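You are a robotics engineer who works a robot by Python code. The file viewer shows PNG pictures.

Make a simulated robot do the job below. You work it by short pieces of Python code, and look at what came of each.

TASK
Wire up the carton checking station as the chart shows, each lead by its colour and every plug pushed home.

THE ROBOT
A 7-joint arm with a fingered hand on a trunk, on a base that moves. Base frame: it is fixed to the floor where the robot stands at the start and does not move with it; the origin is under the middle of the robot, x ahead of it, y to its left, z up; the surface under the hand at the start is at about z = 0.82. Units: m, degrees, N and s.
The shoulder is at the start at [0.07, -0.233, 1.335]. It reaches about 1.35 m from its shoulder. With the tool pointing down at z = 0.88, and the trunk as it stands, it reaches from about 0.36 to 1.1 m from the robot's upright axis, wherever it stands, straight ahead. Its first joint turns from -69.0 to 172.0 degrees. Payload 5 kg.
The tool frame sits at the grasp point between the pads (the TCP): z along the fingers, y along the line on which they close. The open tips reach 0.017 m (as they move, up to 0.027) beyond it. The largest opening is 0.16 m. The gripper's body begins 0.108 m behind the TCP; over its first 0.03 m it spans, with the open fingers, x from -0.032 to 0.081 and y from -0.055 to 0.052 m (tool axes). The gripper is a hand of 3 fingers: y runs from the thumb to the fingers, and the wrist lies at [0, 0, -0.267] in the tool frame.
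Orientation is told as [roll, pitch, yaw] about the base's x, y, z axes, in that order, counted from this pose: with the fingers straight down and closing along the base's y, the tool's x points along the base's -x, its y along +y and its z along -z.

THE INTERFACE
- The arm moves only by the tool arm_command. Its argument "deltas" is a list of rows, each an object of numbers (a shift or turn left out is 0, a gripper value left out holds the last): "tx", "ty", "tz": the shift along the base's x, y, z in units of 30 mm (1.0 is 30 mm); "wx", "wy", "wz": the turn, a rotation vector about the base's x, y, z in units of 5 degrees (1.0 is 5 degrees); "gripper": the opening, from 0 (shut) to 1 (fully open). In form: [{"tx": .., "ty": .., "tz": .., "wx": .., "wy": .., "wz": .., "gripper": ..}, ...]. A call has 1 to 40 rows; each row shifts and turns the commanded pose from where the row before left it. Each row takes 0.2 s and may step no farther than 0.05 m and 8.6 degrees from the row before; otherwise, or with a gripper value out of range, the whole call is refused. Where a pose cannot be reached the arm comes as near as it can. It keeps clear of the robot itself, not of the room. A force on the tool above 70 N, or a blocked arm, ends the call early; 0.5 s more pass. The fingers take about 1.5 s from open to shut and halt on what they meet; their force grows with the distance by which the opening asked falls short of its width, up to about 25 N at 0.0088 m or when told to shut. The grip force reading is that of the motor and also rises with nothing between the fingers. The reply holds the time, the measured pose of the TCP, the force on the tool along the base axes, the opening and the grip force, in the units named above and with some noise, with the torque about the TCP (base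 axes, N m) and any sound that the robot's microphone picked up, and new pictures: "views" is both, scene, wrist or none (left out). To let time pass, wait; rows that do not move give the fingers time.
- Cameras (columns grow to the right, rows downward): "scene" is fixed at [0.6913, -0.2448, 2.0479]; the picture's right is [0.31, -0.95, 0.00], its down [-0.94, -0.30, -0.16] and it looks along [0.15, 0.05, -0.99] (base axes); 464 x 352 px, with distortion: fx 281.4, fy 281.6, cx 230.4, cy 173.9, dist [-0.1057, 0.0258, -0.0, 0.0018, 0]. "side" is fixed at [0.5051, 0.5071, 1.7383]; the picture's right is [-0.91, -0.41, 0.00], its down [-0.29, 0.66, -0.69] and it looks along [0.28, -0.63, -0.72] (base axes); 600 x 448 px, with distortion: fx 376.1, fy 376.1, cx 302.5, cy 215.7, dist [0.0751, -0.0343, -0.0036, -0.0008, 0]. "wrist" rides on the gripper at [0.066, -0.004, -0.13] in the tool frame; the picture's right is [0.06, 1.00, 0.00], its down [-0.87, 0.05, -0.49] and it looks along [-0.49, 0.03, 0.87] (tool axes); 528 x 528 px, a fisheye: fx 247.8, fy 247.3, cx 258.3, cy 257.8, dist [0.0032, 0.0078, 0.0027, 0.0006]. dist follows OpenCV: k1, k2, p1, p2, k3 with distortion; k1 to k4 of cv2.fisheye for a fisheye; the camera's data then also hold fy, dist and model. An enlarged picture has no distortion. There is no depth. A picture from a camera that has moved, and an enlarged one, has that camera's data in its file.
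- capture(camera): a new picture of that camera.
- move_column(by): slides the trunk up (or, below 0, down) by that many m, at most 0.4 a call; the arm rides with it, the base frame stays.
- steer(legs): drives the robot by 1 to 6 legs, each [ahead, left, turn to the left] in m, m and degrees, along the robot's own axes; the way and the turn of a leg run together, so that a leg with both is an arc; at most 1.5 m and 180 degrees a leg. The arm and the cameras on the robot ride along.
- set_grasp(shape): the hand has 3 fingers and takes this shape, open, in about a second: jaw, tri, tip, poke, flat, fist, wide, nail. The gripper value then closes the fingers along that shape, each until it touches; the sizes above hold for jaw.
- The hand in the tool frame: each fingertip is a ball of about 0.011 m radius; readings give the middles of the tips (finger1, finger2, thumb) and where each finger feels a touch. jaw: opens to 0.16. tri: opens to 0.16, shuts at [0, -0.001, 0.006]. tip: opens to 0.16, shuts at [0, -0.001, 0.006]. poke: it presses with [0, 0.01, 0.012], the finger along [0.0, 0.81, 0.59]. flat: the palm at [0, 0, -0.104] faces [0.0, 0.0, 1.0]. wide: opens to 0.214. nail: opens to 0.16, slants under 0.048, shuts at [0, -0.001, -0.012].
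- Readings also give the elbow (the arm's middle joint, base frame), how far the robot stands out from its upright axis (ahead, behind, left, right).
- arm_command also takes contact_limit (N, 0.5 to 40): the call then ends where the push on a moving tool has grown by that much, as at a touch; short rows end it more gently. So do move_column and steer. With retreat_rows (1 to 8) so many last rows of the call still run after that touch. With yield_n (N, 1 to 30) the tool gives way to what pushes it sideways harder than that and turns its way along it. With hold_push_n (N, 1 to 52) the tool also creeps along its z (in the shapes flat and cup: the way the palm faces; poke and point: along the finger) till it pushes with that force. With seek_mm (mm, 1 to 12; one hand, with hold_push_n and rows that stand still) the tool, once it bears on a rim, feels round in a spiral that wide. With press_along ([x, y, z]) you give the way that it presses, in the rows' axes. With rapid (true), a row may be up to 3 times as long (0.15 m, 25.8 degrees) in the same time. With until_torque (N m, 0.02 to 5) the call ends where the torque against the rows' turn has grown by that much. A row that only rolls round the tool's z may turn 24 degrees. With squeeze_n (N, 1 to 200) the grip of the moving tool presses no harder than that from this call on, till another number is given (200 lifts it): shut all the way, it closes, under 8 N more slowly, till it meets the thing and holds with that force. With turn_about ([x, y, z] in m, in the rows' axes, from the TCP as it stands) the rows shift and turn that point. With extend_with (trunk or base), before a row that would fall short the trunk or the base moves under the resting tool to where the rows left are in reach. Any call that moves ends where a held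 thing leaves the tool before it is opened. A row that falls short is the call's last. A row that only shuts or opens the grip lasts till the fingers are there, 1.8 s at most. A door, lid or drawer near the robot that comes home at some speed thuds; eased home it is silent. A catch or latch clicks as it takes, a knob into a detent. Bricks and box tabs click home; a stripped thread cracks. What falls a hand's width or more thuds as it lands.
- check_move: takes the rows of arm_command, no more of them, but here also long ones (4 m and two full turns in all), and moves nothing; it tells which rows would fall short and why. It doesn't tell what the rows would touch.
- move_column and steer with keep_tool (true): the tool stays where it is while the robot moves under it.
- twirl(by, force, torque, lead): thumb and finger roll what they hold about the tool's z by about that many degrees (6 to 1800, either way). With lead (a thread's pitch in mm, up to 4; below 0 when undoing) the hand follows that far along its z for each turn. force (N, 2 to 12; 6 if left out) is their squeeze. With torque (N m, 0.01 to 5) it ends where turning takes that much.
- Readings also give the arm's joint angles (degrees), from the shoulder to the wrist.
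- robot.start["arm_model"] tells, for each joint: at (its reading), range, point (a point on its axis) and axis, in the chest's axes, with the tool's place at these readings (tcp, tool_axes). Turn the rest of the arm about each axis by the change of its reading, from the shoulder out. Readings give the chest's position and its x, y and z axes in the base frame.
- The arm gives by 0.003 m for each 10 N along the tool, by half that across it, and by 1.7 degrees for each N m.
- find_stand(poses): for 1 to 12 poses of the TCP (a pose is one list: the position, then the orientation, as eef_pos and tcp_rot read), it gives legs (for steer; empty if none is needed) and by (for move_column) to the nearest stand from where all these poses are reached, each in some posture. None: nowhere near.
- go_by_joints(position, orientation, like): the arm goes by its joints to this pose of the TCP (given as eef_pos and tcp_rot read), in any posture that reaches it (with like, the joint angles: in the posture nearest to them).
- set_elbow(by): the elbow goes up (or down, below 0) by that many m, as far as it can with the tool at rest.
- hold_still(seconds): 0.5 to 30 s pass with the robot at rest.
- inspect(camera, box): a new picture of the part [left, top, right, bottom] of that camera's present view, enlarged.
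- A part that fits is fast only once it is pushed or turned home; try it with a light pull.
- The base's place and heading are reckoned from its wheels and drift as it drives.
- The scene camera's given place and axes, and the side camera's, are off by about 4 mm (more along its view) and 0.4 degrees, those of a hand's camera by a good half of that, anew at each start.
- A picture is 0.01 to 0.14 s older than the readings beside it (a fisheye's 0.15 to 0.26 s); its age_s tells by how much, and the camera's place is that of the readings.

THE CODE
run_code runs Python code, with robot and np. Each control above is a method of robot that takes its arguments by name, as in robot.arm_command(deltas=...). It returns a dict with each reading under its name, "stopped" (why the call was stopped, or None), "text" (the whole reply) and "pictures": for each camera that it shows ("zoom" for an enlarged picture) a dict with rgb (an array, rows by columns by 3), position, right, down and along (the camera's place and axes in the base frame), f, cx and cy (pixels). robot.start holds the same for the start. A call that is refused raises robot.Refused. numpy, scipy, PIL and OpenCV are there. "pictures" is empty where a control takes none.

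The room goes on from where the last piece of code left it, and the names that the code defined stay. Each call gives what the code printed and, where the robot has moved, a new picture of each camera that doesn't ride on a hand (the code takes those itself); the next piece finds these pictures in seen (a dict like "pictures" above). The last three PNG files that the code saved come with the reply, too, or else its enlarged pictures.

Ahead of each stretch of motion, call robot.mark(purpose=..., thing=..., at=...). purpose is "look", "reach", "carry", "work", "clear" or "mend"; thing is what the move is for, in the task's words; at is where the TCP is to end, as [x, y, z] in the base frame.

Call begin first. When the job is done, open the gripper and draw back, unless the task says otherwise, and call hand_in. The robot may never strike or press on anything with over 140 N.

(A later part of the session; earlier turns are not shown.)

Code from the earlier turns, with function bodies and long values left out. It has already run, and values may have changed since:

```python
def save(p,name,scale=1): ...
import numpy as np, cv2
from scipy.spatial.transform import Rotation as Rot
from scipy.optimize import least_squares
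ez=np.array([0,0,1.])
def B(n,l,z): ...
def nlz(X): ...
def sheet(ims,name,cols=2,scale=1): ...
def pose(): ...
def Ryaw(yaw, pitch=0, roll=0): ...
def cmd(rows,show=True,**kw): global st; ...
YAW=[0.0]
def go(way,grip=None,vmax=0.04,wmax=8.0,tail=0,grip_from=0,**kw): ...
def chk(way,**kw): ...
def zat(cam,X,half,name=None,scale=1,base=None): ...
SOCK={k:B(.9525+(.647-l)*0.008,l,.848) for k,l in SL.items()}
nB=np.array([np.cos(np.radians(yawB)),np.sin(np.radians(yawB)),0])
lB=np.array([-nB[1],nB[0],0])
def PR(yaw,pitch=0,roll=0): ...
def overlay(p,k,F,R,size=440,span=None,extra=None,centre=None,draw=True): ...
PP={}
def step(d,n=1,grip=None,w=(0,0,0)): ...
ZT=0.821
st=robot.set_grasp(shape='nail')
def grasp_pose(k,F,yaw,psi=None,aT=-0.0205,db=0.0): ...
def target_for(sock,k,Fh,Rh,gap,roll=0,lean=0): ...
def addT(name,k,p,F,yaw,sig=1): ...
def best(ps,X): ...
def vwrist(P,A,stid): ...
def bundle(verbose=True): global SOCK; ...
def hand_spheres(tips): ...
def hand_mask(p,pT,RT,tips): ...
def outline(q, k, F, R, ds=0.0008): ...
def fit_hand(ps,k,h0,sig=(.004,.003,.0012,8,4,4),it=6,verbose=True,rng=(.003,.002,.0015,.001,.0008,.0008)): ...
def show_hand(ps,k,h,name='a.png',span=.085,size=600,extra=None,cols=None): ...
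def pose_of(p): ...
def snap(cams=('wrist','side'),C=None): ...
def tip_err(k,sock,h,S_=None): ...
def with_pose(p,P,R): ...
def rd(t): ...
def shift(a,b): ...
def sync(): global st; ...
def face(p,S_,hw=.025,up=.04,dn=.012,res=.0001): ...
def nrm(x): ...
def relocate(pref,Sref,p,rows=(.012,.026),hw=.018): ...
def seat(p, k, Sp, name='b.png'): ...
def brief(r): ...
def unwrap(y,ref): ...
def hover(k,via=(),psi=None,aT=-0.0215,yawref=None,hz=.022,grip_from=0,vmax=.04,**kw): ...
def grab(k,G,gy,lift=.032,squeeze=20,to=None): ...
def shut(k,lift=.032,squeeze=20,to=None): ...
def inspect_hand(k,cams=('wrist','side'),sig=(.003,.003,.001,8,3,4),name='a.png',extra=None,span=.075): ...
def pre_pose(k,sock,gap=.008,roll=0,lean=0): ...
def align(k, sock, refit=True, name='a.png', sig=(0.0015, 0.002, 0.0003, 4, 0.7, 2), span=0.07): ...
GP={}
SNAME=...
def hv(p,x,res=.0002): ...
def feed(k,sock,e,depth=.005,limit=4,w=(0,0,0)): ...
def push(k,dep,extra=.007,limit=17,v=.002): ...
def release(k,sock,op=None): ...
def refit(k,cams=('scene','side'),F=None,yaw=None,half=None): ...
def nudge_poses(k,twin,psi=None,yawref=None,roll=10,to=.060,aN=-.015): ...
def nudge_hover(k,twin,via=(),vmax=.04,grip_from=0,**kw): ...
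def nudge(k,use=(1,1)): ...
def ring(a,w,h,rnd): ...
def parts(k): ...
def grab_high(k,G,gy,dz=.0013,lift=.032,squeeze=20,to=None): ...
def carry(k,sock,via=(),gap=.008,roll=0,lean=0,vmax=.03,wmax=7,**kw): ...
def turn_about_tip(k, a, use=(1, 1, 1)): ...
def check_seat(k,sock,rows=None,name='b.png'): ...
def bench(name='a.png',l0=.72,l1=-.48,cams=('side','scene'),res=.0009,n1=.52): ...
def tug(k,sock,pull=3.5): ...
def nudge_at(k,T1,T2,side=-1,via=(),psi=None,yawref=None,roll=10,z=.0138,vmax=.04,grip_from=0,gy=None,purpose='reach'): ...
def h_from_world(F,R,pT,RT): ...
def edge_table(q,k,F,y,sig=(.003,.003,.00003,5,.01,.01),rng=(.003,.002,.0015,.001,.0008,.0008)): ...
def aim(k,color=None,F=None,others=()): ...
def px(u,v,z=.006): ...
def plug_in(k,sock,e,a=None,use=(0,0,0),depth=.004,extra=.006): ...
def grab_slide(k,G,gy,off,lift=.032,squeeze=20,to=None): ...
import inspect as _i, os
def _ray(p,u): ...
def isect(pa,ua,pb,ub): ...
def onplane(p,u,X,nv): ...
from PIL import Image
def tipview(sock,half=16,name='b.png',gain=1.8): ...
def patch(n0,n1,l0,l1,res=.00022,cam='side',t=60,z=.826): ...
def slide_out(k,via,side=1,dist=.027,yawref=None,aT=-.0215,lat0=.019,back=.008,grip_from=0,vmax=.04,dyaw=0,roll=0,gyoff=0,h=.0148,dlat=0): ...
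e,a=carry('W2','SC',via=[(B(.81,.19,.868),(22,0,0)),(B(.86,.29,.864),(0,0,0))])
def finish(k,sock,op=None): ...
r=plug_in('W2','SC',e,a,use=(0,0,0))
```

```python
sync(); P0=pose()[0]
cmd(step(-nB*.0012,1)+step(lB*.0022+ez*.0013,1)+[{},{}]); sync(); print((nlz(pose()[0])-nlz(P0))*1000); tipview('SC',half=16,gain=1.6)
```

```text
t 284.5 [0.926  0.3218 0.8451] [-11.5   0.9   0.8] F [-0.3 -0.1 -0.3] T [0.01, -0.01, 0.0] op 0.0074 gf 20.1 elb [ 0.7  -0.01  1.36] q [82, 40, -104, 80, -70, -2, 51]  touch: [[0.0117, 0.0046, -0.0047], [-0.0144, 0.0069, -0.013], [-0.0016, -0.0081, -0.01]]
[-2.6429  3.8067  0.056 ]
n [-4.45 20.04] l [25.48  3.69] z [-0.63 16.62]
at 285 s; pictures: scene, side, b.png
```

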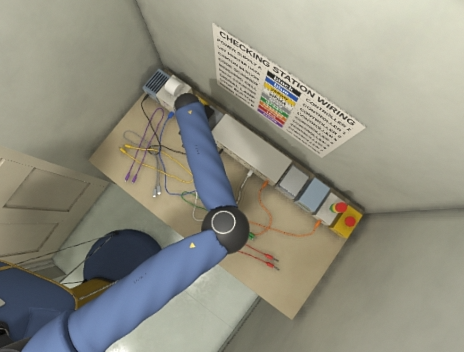

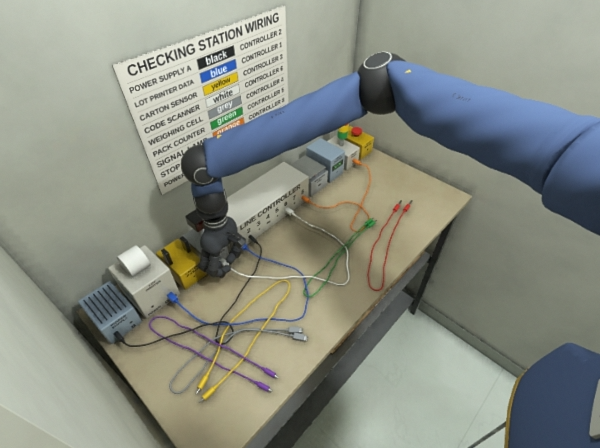

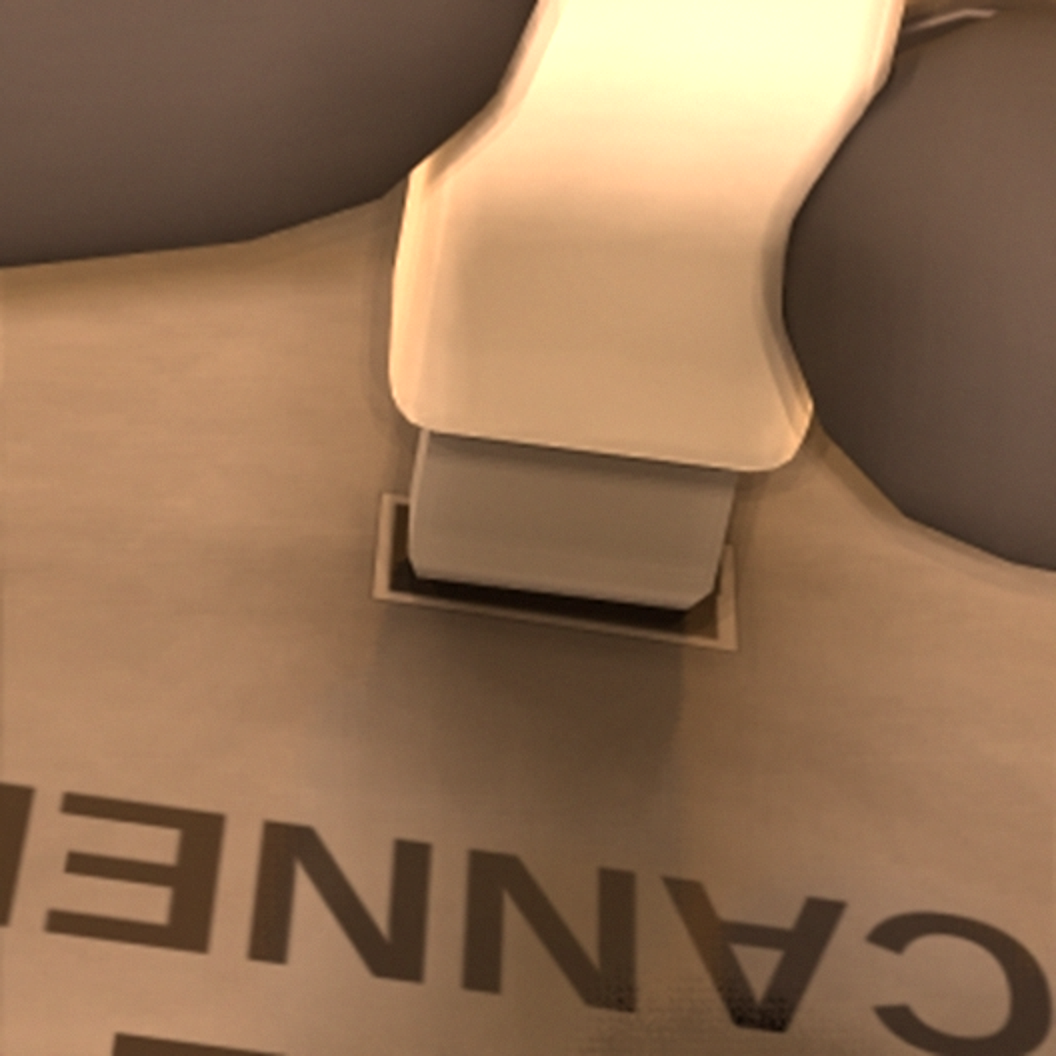

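```python
import time
box=None; ims=[]
p=zat('wrist',SOCK['SC']-nB*.003,16); print([k for k in p if k!='rgb'])
for i in range(4):
    p=zat('wrist',SOCK['SC']-nB*.003,16); ims.append(np.clip(p['rgb'][130:400,130:400].astype(float)*1.6,0,255).astype(np.uint8)); print(nlz(pose_of(p)[0])); time.sleep(.25)
sheet([np.array(Image.fromarray(i).resize((540,540),Image.BICUBIC)) for i in ims],'b.png',cols=2)
```

```text
['position', 'right', 'down', 'along', 'f', 'cx', 'cy', 'age_s', 'cam', 'st']
[0.9269 0.3217 0.8452]
[0.9269 0.3217 0.8452]
[0.9269 0.3217 0.8452]
[0.9269 0.3217 0.8452]
at 285 s; pictures: b.png
```

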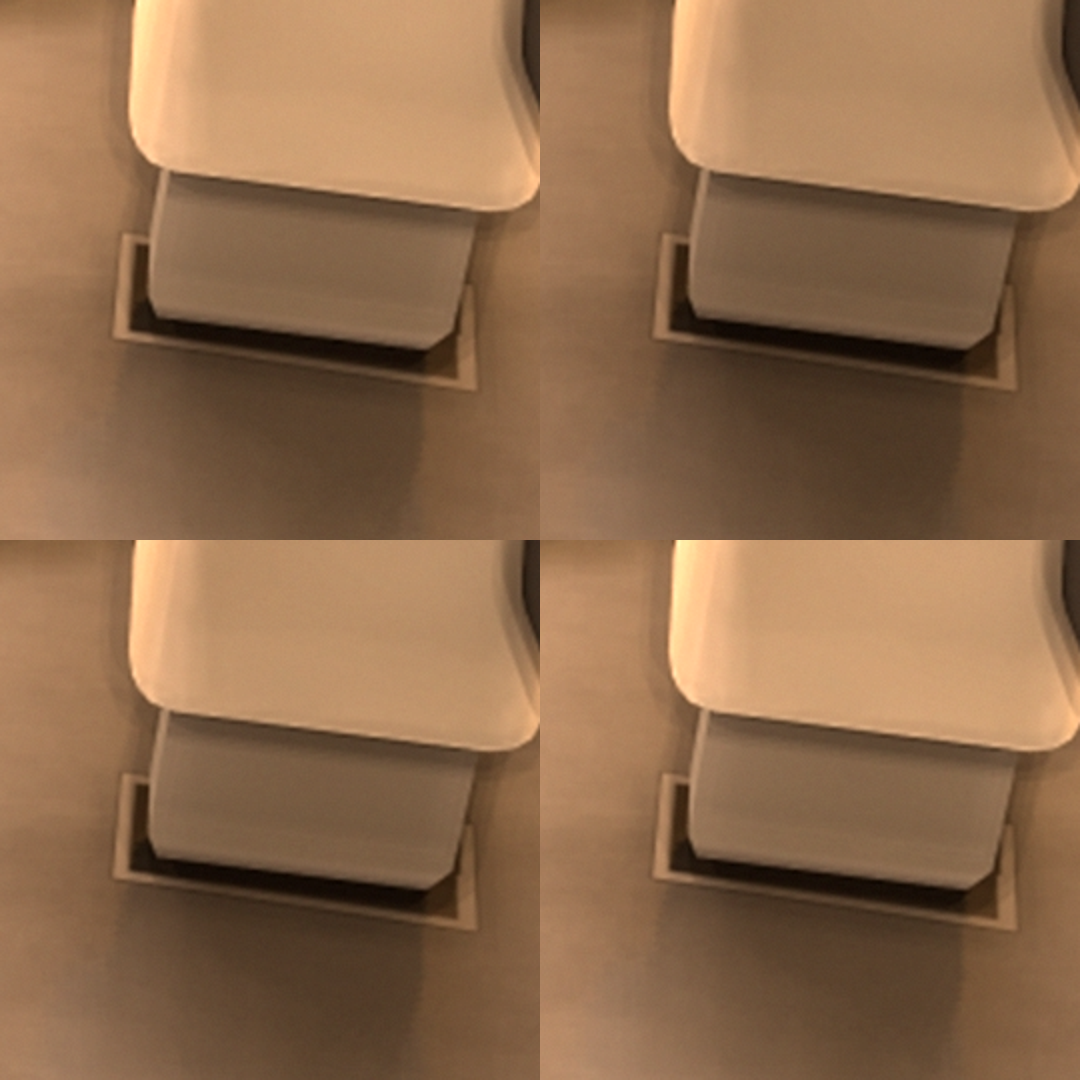

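```python
robot.mark(purpose='work',thing='white plug into '+SNAME['SC'],at=(pose()[0]+nB*.011).tolist())
P0=pose()[0]; cmd(step(nB*.0055-lB*.0002,4),contact_limit=6); sync(); print((nlz(pose()[0])-nlz(P0))*1000); tipview('SC',half=16,gain=1.6)
```

```text
t 286.0 [0.932  0.3203 0.8447] [-11.5   1.    0.8] F [ 1.3  0.6 -1.4] T [0.04, 0.02, 0.0] op 0.0068 gf 19.9 elb [ 0.7  -0.01  1.36] q [82, 40, -104, 79, -70, -2, 51] stopped in row 4: the force on the tool changed by as much a touch: [[0.012, 0.0038, -0.0051], [-0.0144, 0.0071, -0.0121], [-0.0017, -0.008, -0.0103]]
[ 4.9801 -1.0591 -0.3061]
n [-4.54 20.55] l [25.79  3.72] z [-0.4  16.39]
at 286 s; pictures: scene, side, b.png
```

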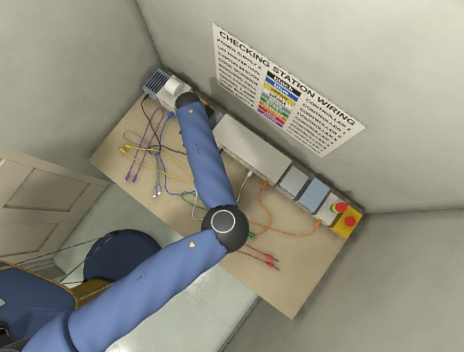

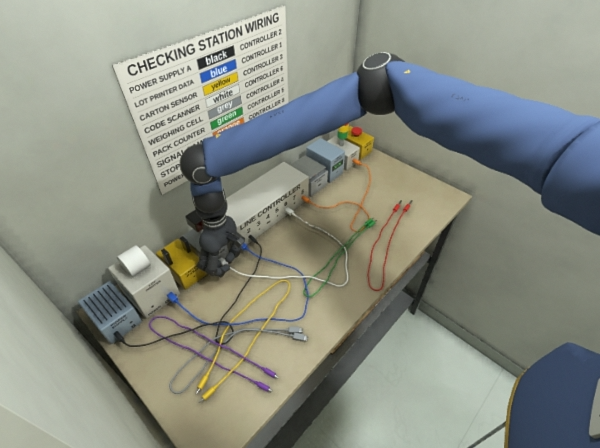

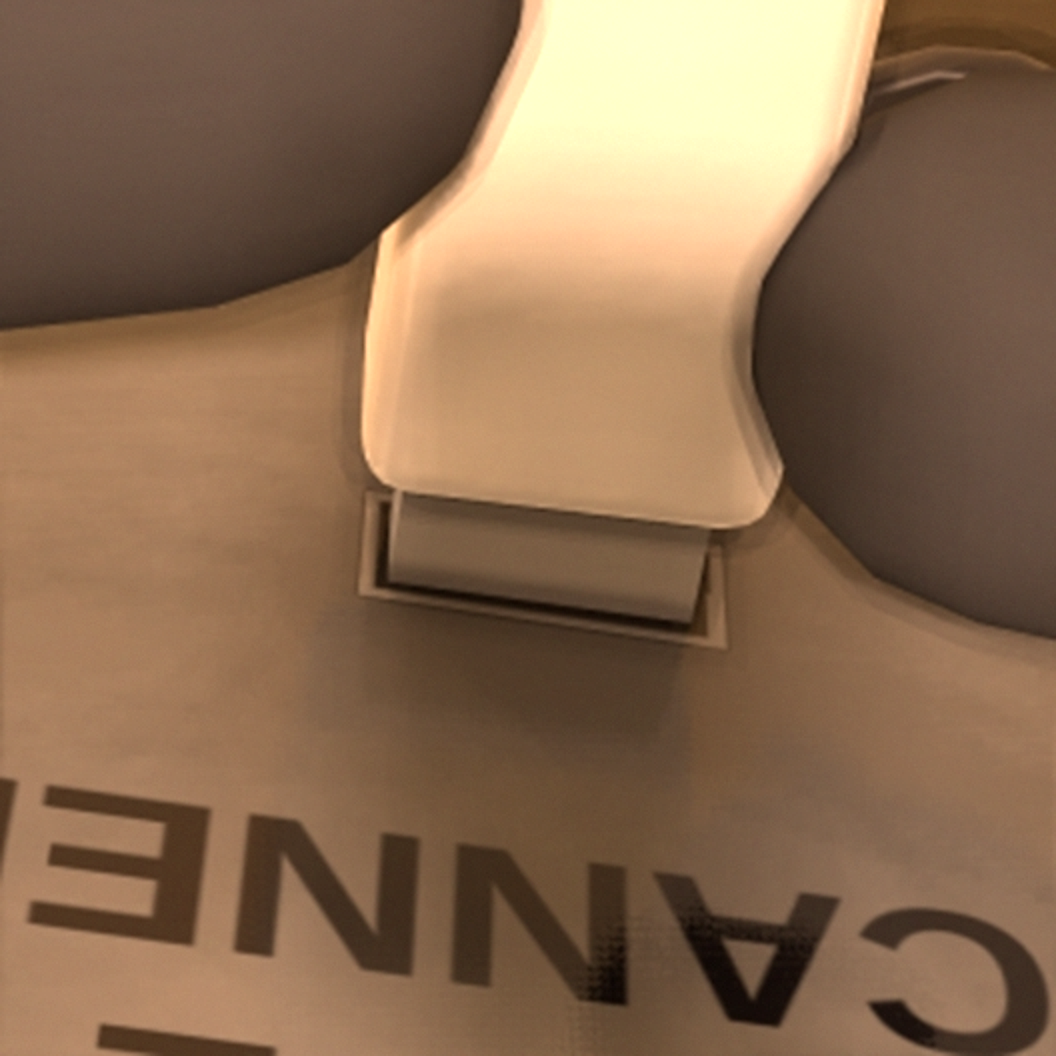

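```python
cmd([dict(gripper=0.0)],squeeze_n=25,show=False); push('W2',.003,extra=.006,v=.0015); r='snap' in st['text']; check_seat('W2','SC')
if r and finish('W2','SC',op=.021): bench('a.png')
```

```text
t 288.9 [0.9369 0.3223 0.8451] [-11.6   0.9   0.8] F [-3.9 -0.6  0.2] T [-0.01, -0.06, -0.1] op 0.0053 gf 24.9 elb [ 0.7  -0.    1.36] q [81, 40, -103, 78, -70, -2, 50] stopped in row 9: the force on the tool changed by as much a touch: [[0.0129, 0.0041, -0.005], [-0.0145, 0.0064, -0.0111], [-0.0029, -0.0078, -0.0082]] heard: snap
hand depth mm 7.8
match 0.85 gap mm 0.5
t 289.7 [0.9367 0.3225 0.8453] [-11.8   1.    0.9] F [ 1.6 -1.7  1.6] T [-0.01, -0.03, -0.08] op 0.0053 gf 25.5 elb [ 0.7  -0.    1.36] q [81, 40, -103, 78, -70, -2, 50]  touch: [[0.0132, 0.0032, -0.0053], [-0.0139, 0.0075, -0.0107], [-0.0024, -0.0076, -0.0082]]
match 0.85 gap mm 0.5
t 290.8 [0.936  0.3227 0.8456] [-11.6   1.    0.8] F [ 0.7 -0.9  0.4] T [-0.02, 0.03, -0.01] op 0.0211 gf 0.3 elb [ 0.7  -0.    1.36] q [81, 40, -103, 78, -70, -2, 50]
at 291 s; pictures: scene, side, c.png, a.png
```

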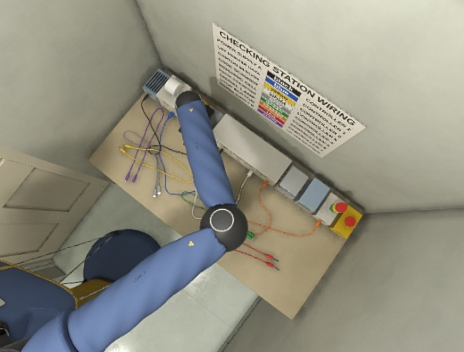

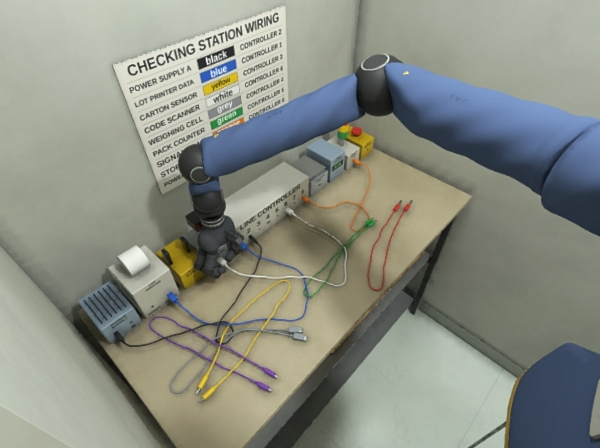

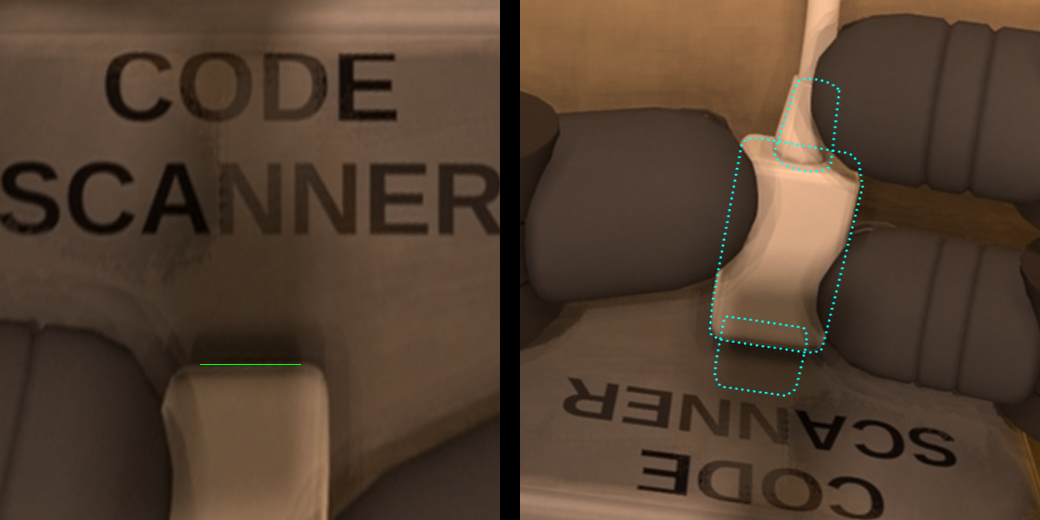

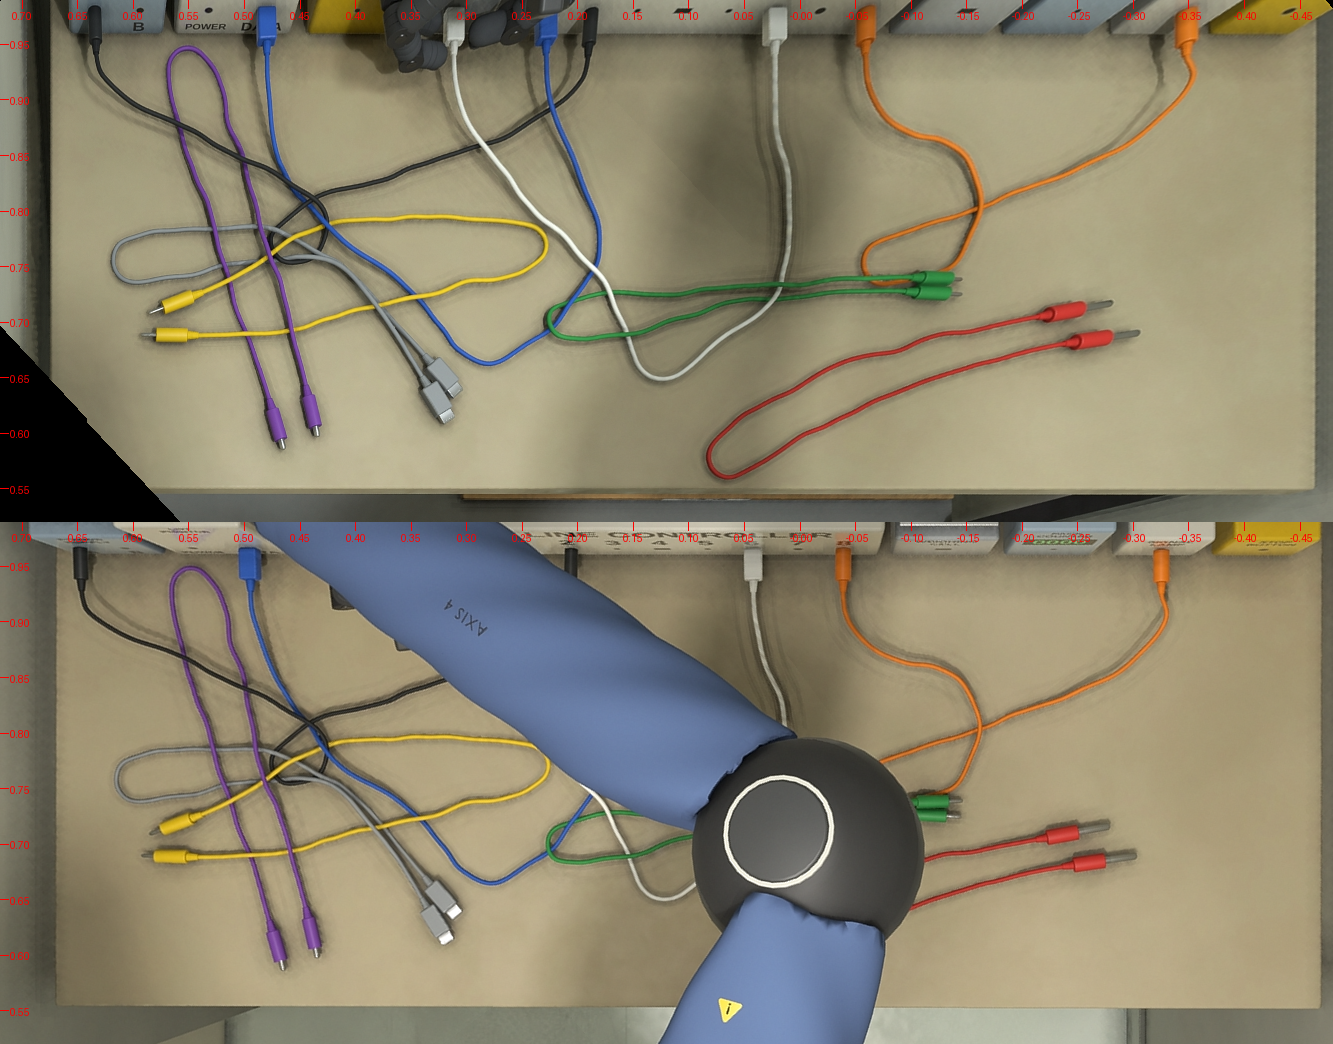

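```python
os.remove('c.png')
save(np.array(patch(.54,.74,.45,.20,t=90,res=.0002)),'a.png')
P,R=pose(); y0=YAW[0]
for yw in (-110,-125,-140,-155,200):
    print(yw,end=' '); chk([(P+ez*.045-nB*.012,(y0,0,0)),(B(.75,.33,.90),((y0+yw)/2,0,0)),(B(.635,.33,.88),(yw,0,0)),(B(.635,.33,.822),(yw,0,0))])
```

```text
-110 16 rows; would fall short: row 14 (row 14: joint 5, 7 at its end (1 is at the shoulder); short by 0.011 m and 4.0 degrees; another posture of the arm reaches the last pose; with extend_with the robot looks for a place from which the rows are in reach)
-125 17 rows; would fall short: row 14, 15, 16 (row 14: joint 5, 7 at its end (1 is at the shoulder); short by 0.017 m and 8.0 degrees; another posture of the arm reaches the last pose; with extend_with the robot looks for a place from which the rows are in reach)
-140 19 rows; would fall short: row 14, 15, 16, 17, 18 (row 14: joint 7 at its end (1 is at the shoulder); short by 0.011 m and 6.0 degrees; another posture of the arm reaches the last pose; with extend_with the robot looks for a place from which the rows are in reach)
-155 21 rows; would fall short: row 14, 15, 16, 17, 18, 19 (row 14: joint 5, 7 at its end (1 is at the shoulder); short by 0.006 m and 3.0 degrees; another posture of the arm reaches the last pose; with extend_with the robot looks for a place from which the rows are in reach)
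200 29 rows; every row is in reach
at 291 s; pictures: scene, side, a.png
```

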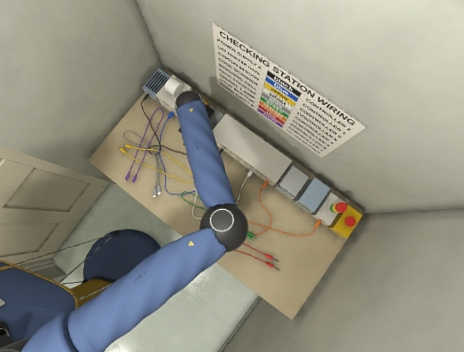

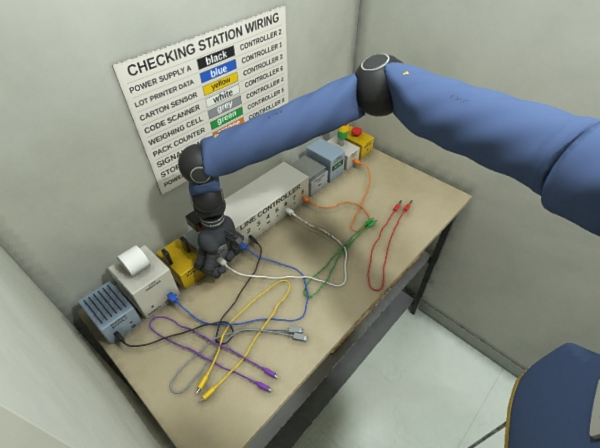

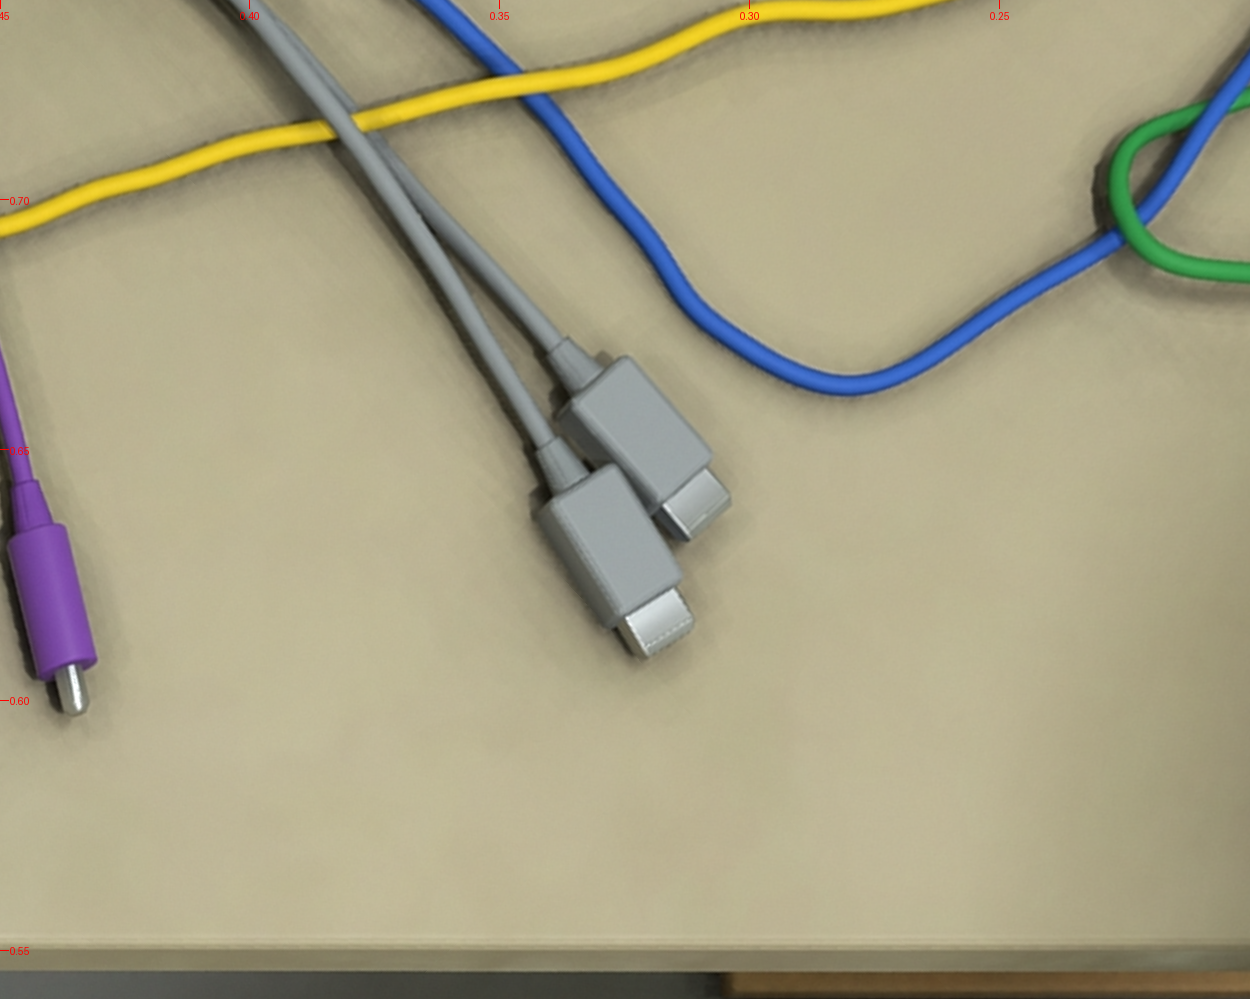

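```python
am=robot.start['arm_model']
import json
print(json.dumps(am,default=lambda o:np.round(o,3).tolist())[:2500])
print(st['text'])
```

```text
{"at": [116.71, 7.87, -102.95, 100.28, -76.24, 24.19, 92.34], "range": [[-66.0, 170.0], [-23.0, 147.0], [-147.0, 147.0], [2.0, 144.0], [-84.0, 84.0], [-115.0, 115.0], [-172.0, 172.0]], "point": [[0.0636, -0.1432, 0.0011], [0.0636, -0.2311, 0.0012], [0.2124, -0.2541, 0.077], [0.5677, -0.2713, 0.2484], [0.6272, 0.1433, 0.1715], [0.6665, 0.1447, 0.0858], [0.667, 0.1446, 0.0308]], "axis": [[0.0, -1.0, 0.0016], [0.4537, -0.0014, -0.8911], [0.8827, -0.1362, 0.4497], [-0.4149, 0.2233, 0.882], [0.9079, 0.0381, 0.4174], [-0.0408, 0.9992, -0.0024], [0.0085, -0.0021, -1.0]], "slides": [false, false, false, false, false, false, false], "tcp": [0.6688, 0.1442, -0.1809], "tool_axes": [[-1.0, -0.0001, -0.0085], [-0.0001, 1.0, -0.0021], [0.0085, -0.0021, -1.0]]}
t: 290.8
eef_pos: [0.9901, -0.0031, 0.8456]
tcp_rot: [0.8, 1.0, -11.6]
wrist_force: [0.3, 0.5, 0.1]
mean force: [0.42, -1.05, 0.38]
ft_torque: [-0.02, 0.03, -0.01]
opening: 0.0211
finger_force: 0.3
shape: nail
fingertips: [[0.0154, 0.0213, -0.0118], [-0.0143, 0.023, -0.0121], [-0.0002, -0.0239, -0.013]]
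joint angles: [81.4, 39.6, -103.3, 78.2, -70.1, -1.8, 50.4]
elbow: [0.6588, -0.2326, 1.3571]
joints allow a turn about the tool's z of: [130.0, -240.0]
trunk travel left (down, up): [-0.824, 0.116]
robot x, y, heading: [0.1437, 0.3353, -0.0]
stands out: [0.924, 0.28, 0.28, 0.662]
chest position: [0.1488, 0.3245, 1.4349]
chest axes: [[1.0, -0.0024, -0.0051], [0.0024, 1.0, 0.0044], [0.0051, -0.0044, 1.0]]
at 291 s; pictures: none, as the robot has not moved
```

```python
at_=np.array(am['at']); pts_=np.array(am['point']); axs_=np.array(am['axis']); rng_=np.array(am['range'])
def myfk(q):
    Rt=np.eye(3); t=np.zeros(3); el=None
    for i in range(7):
        if i==3: el=Rt@pts_[3]+t
        Ri=Rot.from_rotvec(axs_[i]/np.linalg.norm(axs_[i])*np.radians(q[i]-at_[i])).as_matrix()
        t=Rt@(pts_[i]-Ri@pts_[i])+t; Rt=Rt@Ri
    return Rt@np.array(am['tcp'])+t, Rt@np.array(am['tool_axes']).T, el
CH=np.array([0.1488,0.3245,1.4349]); CR=np.array([[1.0,-0.0024,-0.0051],[0.0024,1.0,0.0044],[0.0051,-0.0044,1.0]]).T
q0=np.array([81.4,39.6,-103.3,78.2,-70.1,-1.8,50.4]); p_,R_,el=myfk(q0); print(CH+CR@p_,(CR@R_-pose()[1]).round(2),CH+CR@el)
def ik(P,R,q2,qi,dz=0):
    def res(x):
        q=np.array([x[0],q2,*x[1:]]); p_,R_,_=myfk(q)
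        return np.r_[(CH+ez*dz+CR@p_-P)*10,Rot.from_matrix(CR@R_@R.T).as_rotvec()]
    s=least_squares(res,np.delete(qi,1)); q=np.array([s.x[0],q2,*s.x[1:]]); return q,s.cost,CH+ez*dz+CR@myfk(q)[2]
Pg=B(.64,.333,.82); Rg=Ryaw(-155,0,0)
for dz in (0,.11):
  qi=np.array([85,60,-110,110,-65,-10,200.])
  for q2 in range(60,150,10):
    q,c,el=ik(Pg,Rg,q2,qi,dz); qi=q; print(dz,q.round(0),round(c,5),nlz(el).round(2))
  qi=np.array([85,60,-110,110,-65,-10,200.])
  for q2 in range(50,-25,-15):
    q,c,el=ik(Pg,Rg,q2,qi,dz); qi=q; print(dz,q.round(0),round(c,5),nlz(el).round(2))
```

```text
[ 0.9867 -0.0025  0.8519] [[-0.    0.    0.01]
 [ 0.   -0.    0.  ]
 [-0.01  0.   -0.  ]] [ 0.6607 -0.2374  1.3569]
0 [ 59.  60. -89. 121. -56. -25. 204.] 0.05082 [ 0.58 -0.2   1.27]
0 [ 51.  70. -89. 125. -30. -23. 186.] 0.19645 [ 0.5  -0.27  1.29]
0 [ 44.  80. -90. 128. -12. -15. 174.] 0.64392 [ 0.44 -0.33  1.34]
0 [ 49.  90. -96. 133.  -6. -10. 170.] 1.66955 [ 0.38 -0.36  1.41]
0 [ 224.  100. -270.  128.  -12.  -15.  174.] 0.64314 [ 0.44 -0.33  1.34]
0 [ 231.  110. -269.  125.  -30.  -23.  186.] 0.1962 [ 0.51 -0.27  1.29]
0 [ 239.  120. -269.  121.  -56.  -25.  204.] 0.05074 [ 0.58 -0.2   1.27]
0 [ 243.  130. -269.  117.  -75.  -24.  218.] 0.00237 [ 0.63 -0.11  1.26]
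0 [ 217.  140. -231.  114. -106.  -35.  220.] 0.0 [ 0.55 -0.07  1.09]
0 [ 63.  50. -89. 117. -75. -24. 218.] 0.00238 [ 0.63 -0.11  1.26]
0 [  98.   35. -139.  118.  -47.  -14.  230.] 0.0 [0.72 0.03 1.47]
0 [ 108.   20. -159.  119.  -26.  -10.  237.] 0.0 [0.72 0.16 1.56]
0 [ 111.    5. -174.  119.   -8.   -8.  243.] 0.0 [0.69 0.29 1.6 ]
0 [ 111.  -10. -187.  119.   10.   -8.  250.] 0.0 [0.64 0.42 1.6 ]
0.11 [ 47.  60. -89. 114. -37. -28. 187.] 0.09236 [ 0.54 -0.21  1.33]
0.11 [ 40.  70. -90. 117. -13. -17. 172.] 0.41833 [ 0.47 -0.28  1.37]
0.11 [ 37.  80. -90. 123.  -6. -11. 169.] 1.36942 [ 0.42 -0.33  1.44]
0.11 [ 198.   90. -251.  129.   -4.   -8.  167.] 3.0198 [ 0.37 -0.37  1.51]
0.11 [ 217.  100. -270.  123.   -6.  -11.  169.] 1.36799 [ 0.42 -0.33  1.44]
0.11 [ 220.  110. -270.  117.  -13.  -17.  172.] 0.4177 [ 0.47 -0.28  1.37]
0.11 [ 227.  120. -269.  114.  -37.  -28.  187.] 0.0922 [ 0.54 -0.21  1.33]
0.11 [ 233.  130. -268.  109.  -62.  -30.  204.] 0.00855 [ 0.59 -0.12  1.31]
0.11 [ 257.  140. -302.  108.  -54.  -22.  219.] 0.0 [ 0.69 -0.02  1.42]
0.11 [ 53.  50. -88. 109. -62. -30. 204.] 0.00858 [ 0.59 -0.12  1.31]
0.11 [  84.   35. -134.  109.  -45.  -18.  223.] 0.0 [0.71 0.03 1.47]
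0.11 [  96.   20. -157.  110.  -25.  -13.  233.] 0.0 [0.73 0.16 1.56]
0.11 [  99.    5. -174.  110.   -7.  -11.  242.] 0.0 [0.71 0.3  1.6 ]
0.11 [  99.  -10. -188.  110.   10.  -11.  251.] 0.0 [0.66 0.43 1.6 ]
at 291 s; pictures: none, as the robot has not moved
```

```python
def back_pose(k):
    F,y=PP[k]; G,gy=grasp_pose(k,F,y,*GP[k]); o=(G-F)@PR(y); o[1]=-o[1]
    psi=(gy-y+180)%360-180
    return F+PR(y)@o, unwrap(y+180-psi,YAW[0])
PP['G2']=(B(.6191,.3212,ZT+.00475),-168.); PP['G1']=(B(.6425,.3145,ZT+.00475),-159.); GP['G2']=GP['G1']=(None,-.0215)
print(grasp_pose('G2',*PP['G2'],*GP['G2']),back_pose('G2'))
A=(-4,0,10); Rr=Ryaw(*A); tip=np.array([0,-.0415,-.0035])
T0=B(.6345,.331,ZT+.0095+.011)-Rr@tip
P,R=pose(); y0=YAW[0]
way=[(P+ez*.04-nB*.012,(y0,0,0)),(B(.76,.35,.895),(-8,0,6)),(T0+ez*.035,A),(T0+ez*.008,A)]
chk(way)
robot.mark(purpose='reach',thing='grey lead plug',at=B(.617,.362,.82).tolist())
go(way,grip=.06,grip_from=2,tail=1); sync()
p=zat('wrist',B(.63,.33,.826),90); q=with_pose(p,pose()[0],pose_of(p)[1])
sheet([overlay(q,'G2',PP['G2'][0],PR(PP['G2'][1]),size=600,span=.13),zat('side',B(.63,.33,.826),30)['rgb']],'a.png'); print(st['fingertips'])
```

```text
(array([0.7139, 0.1061, 0.8215]), -158.0) (array([0.7144, 0.1035, 0.8215]), np.float64(2.0))
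11 rows; every row is in reach
t 293.4 [0.6248 0.3696 0.8526] [-4.3  0.3  9.9] F [-0.3  0.6 -0.4] T [-0.03, 0.0, -0.03] op 0.0599 gf 0.1 elb [ 0.66 -0.1   1.33] q [75, 50, -102, 121, -65, -17, 70] 
[[0.0149, 0.041, -0.003], [-0.0148, 0.0406, -0.0032], [0.0005, -0.0419, -0.0045]]
at 293 s; pictures: scene, side, a.png
```

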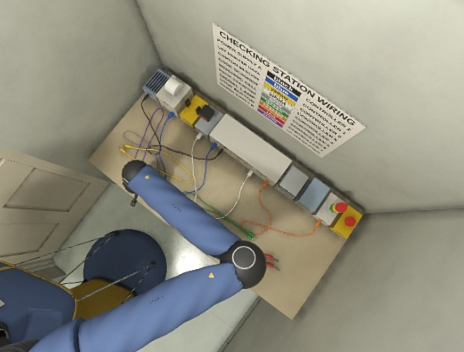

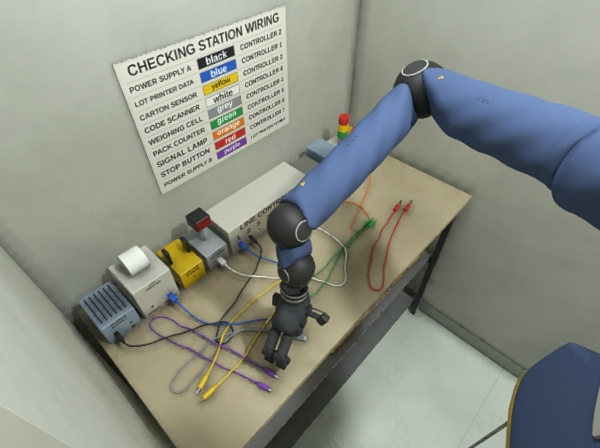

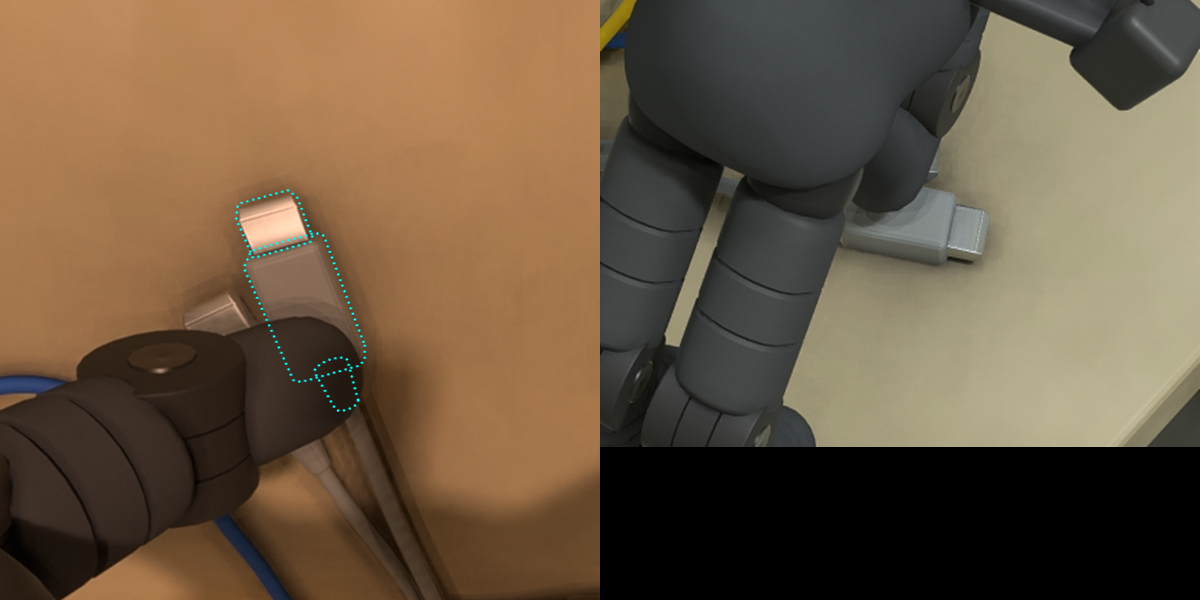

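```python
sync(); P=pose()[0]
cmd(step(-ez*.011,4),contact_limit=1.5); sync()
if st['stopped']:
    d=-nB*.0135+lB*.0315
    cmd([{}]+step(d,6),hold_push_n=2.5); sync()
    P=pose()[0]
    PP['G2']=(B(.604,.358,ZT+.00475),-182.); G,gy=back_pose('G2'); print(nlz(G),gy)
    go([(P+ez*.008,(-4,0,9)),(G+ez*.024,(gy,0,0))],grip=.024,vmax=.008,wmax=3,tail=2); sync()
    p=zat('wrist',B(.62,.355,.826),95); q=with_pose(p,pose()[0],pose_of(p)[1])
    save(overlay(q,'G2',PP['G2'][0],PR(PP['G2'][1]),size=640,span=.135),'a.png')
```

```text
t 294.7 [0.6242 0.3691 0.8489] [-4.3  0.3  9.9] F [-0.2 -0.3  1.4] T [-0.04, 0.02, -0.03] op 0.0599 gf 0.1 elb [ 0.66 -0.09  1.32] q [74, 50, -102, 120, -64, -18, 70] stopped in row 4: the force on the tool changed by as much a touch: [-, -, [-0.0021, -0.0414, 0.0102]]
t 296.6 [0.6098 0.402  0.8471] [-4.3  0.3 10. ] F [-1.   0.2 -0.3] T [-0.03, 0.01, 0.0] op 0.0602 gf 0.0 elb [ 0.67 -0.06  1.31] q [74, 46, -101, 120, -65, -19, 74] 
[0.6277 0.364  0.8215] -12.0
t 298.6 [0.627  0.3641 0.8447] [-11.7  -0.3   0.4] F [ 0.1  0.  -0. ] T [0.0, 0.01, 0.01] op 0.023 gf 0.1 elb [ 0.69 -0.04  1.34] q [79, 43, -108, 120, -71, -20, 86]
at 299 s; pictures: scene, side, a.png
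```

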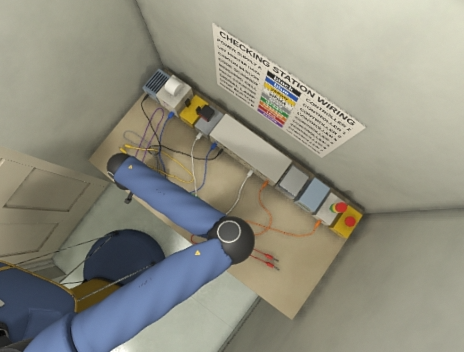

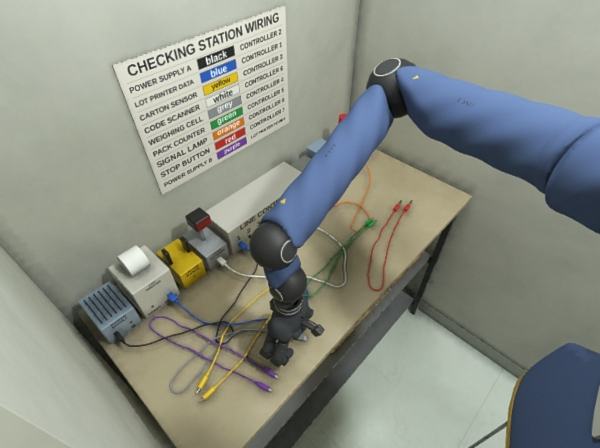

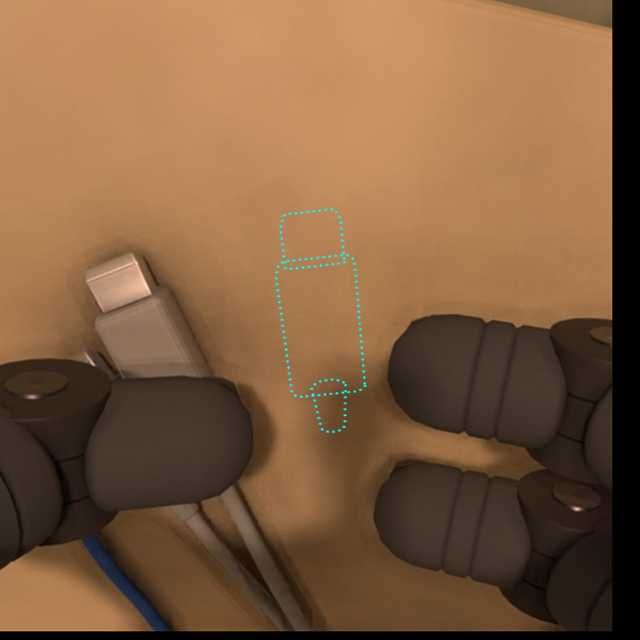

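```python
A=(-8,0,0); Rr=Ryaw(*A); tip=np.array(st['fingertips'][2]); print(tip)
T0=B(.6335,.330,ZT+.0095+.0105)-Rr@tip
robot.mark(purpose='mend',thing='grey lead plug',at=B(.627,.362,.83).tolist())
go([(T0+ez*.005,A),(T0-ez*.003,A)],vmax=.005,contact_limit=1.5); sync()
if st['stopped']:
    d=-nB*.012+lB*.029
    cmd([{}]+step(d,6),hold_push_n=2.5); sync()
p=zat('wrist',B(.62,.355,.826),95); q=with_pose(p,pose()[0],pose_of(p)[1])
save(overlay(q,'G2',PP['G2'][0],PR(PP['G2'][1]),size=640,span=.135),'a.png')
```

```text
[ 0.0005 -0.0249 -0.0126]
t 300.4 [0.6296 0.3534 0.8291] [-8.4  0.  -0.5] F [-0.1  0.5  0.9] T [-0.03, -0.02, -0.01] op 0.0238 gf 0.0 elb [ 0.68 -0.04  1.33] q [78, 43, -108, 118, -71, -20, 82] stopped in row 6: the force on the tool changed by as much a touch: [-, -, [-0.0008, -0.0244, -0.0022]]
t 302.2 [0.6172 0.383  0.8269] [-8.5  0.  -0.5] F [ 0.  -0.3 -0.8] T [-0.04, 0.03, -0.01] op 0.0239 gf 0.1 elb [ 0.69 -0.01  1.33] q [78, 40, -108, 118, -72, -21, 85]
at 302 s; pictures: scene, side, a.png
```

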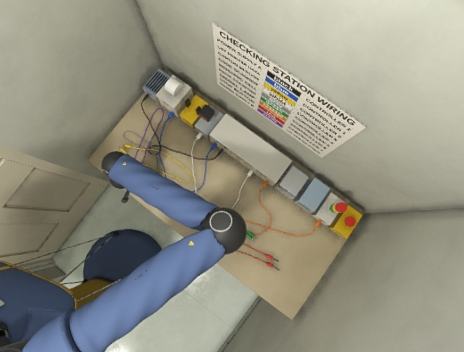

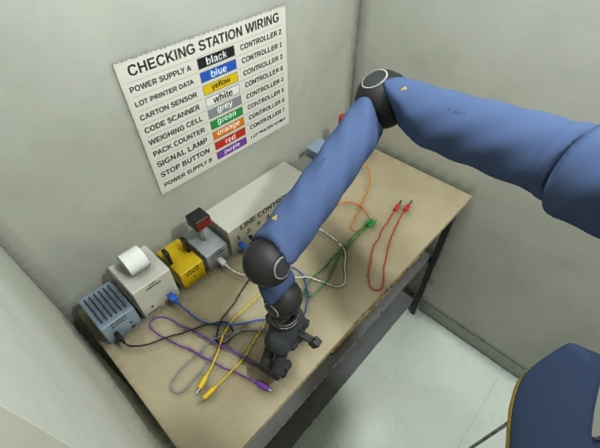

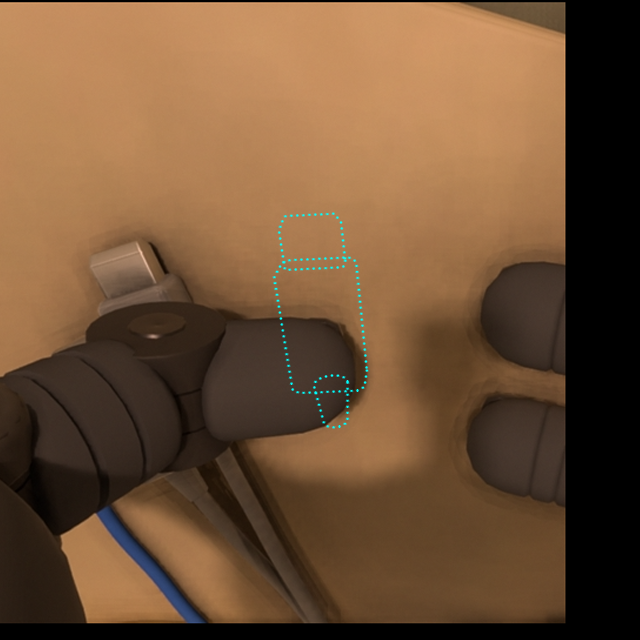

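```python
sync(); P=pose()[0]
A=(-17,0,4); Rr=Ryaw(*A); tip=np.array([0,-.0245,-.0127])
def TT(n,l,h): return B(n,l,ZT+h)-Rr@tip
go([(P+ez*.009-lB*.008,(-10,0,1)),(TT(.618,.304,.029),A),(TT(.6175,.300,.020),A)],vmax=.015,wmax=4); sync()
go([(TT(.6175,.300,.0135),A),(TT(.6165,.312,.0132),A),(TT(.611,.341,.0132),A)],vmax=.006,contact_limit=5); sync()
p=zat('wrist',B(.62,.355,.826),95); q=with_pose(p,pose()[0],pose_of(p)[1])
save(overlay(q,'G2',PP['G2'][0],PR(PP['G2'][1]),size=640,span=.135),'a.png')
```

```text
t 303.9 [0.6167 0.3249 0.8309] [-16.7   0.1   4. ] F [-0.7 -0.4  0.2] T [-0.02, 0.02, 0.0] op 0.0239 gf 0.0 elb [ 0.65 -0.1   1.33] q [76, 50, -106, 122, -67, -22, 84] 
t 305.0 [0.6168 0.3271 0.8282] [-16.7  -0.1   4.2] F [-0.5  0.5  3.7] T [0.03, -0.1, -0.03] op 0.0238 gf 0.0 elb [ 0.65 -0.1   1.33] q [76, 50, -107, 122, -66, -22, 84] stopped in row 3: the force on the tool changed by as much a touch: [-, [-0.0209, 0.0152, -0.0025], -]
at 306 s; pictures: scene, side, a.png
```

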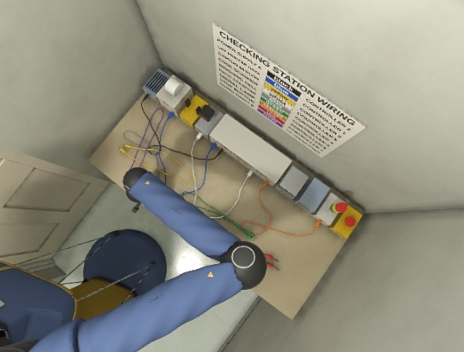

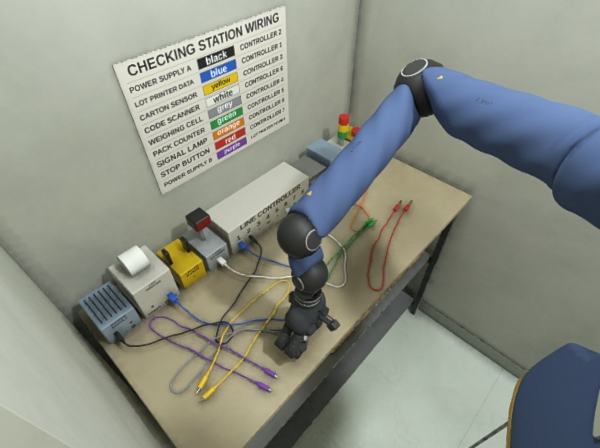

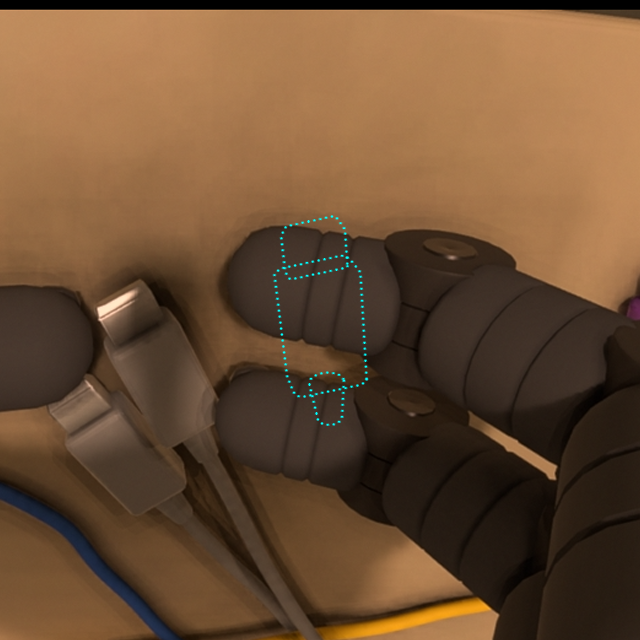

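```python
cmd(step(lB*.0045+ez*.0025,2,grip=.034/.16) if False else [dict(r,gripper=.034/.16) for r in step(lB*.0045+ez*.0025,2)]+[{}]); sync(); print(st['fingertips'])
tip=np.array(st['fingertips'][2]); print(nlz(pose()[0]+pose()[1]@tip))
go([(TT(.6172,.302,.0145),A),(TT(.6165,.312,.0142),A),(TT(.611,.341,.0142),A)],vmax=.006,contact_limit=5); sync()
p=zat('wrist',B(.62,.355,.826),95); q=with_pose(p,pose()[0],pose_of(p)[1])
save(overlay(q,'G2',PP['G2'][0],PR(PP['G2'][1]),size=640,span=.135),'a.png')
```

```text
t 306.5 [0.616  0.3319 0.8308] [-16.7   0.1   4. ] F [ 0.9 -0.2 -0.3] T [-0.02, 0.03, 0.03] op 0.0339 gf 0.0 elb [ 0.66 -0.09  1.33] q [76, 49, -106, 122, -67, -22, 85] 
[[0.0145, 0.0266, -0.0101], [-0.0148, 0.0278, -0.0117], [-0.0002, -0.0298, -0.0128]]
[0.6178 0.301  0.8413]
t 308.9 [0.6085 0.3712 0.8241] [-16.7   0.1   4. ] F [ 1.1 -0.4  0. ] T [-0.03, -0.01, 0.0] op 0.0336 gf 0.0 elb [ 0.67 -0.05  1.32] q [75, 45, -106, 120, -68, -22, 89]
at 309 s; pictures: scene, side, a.png
```

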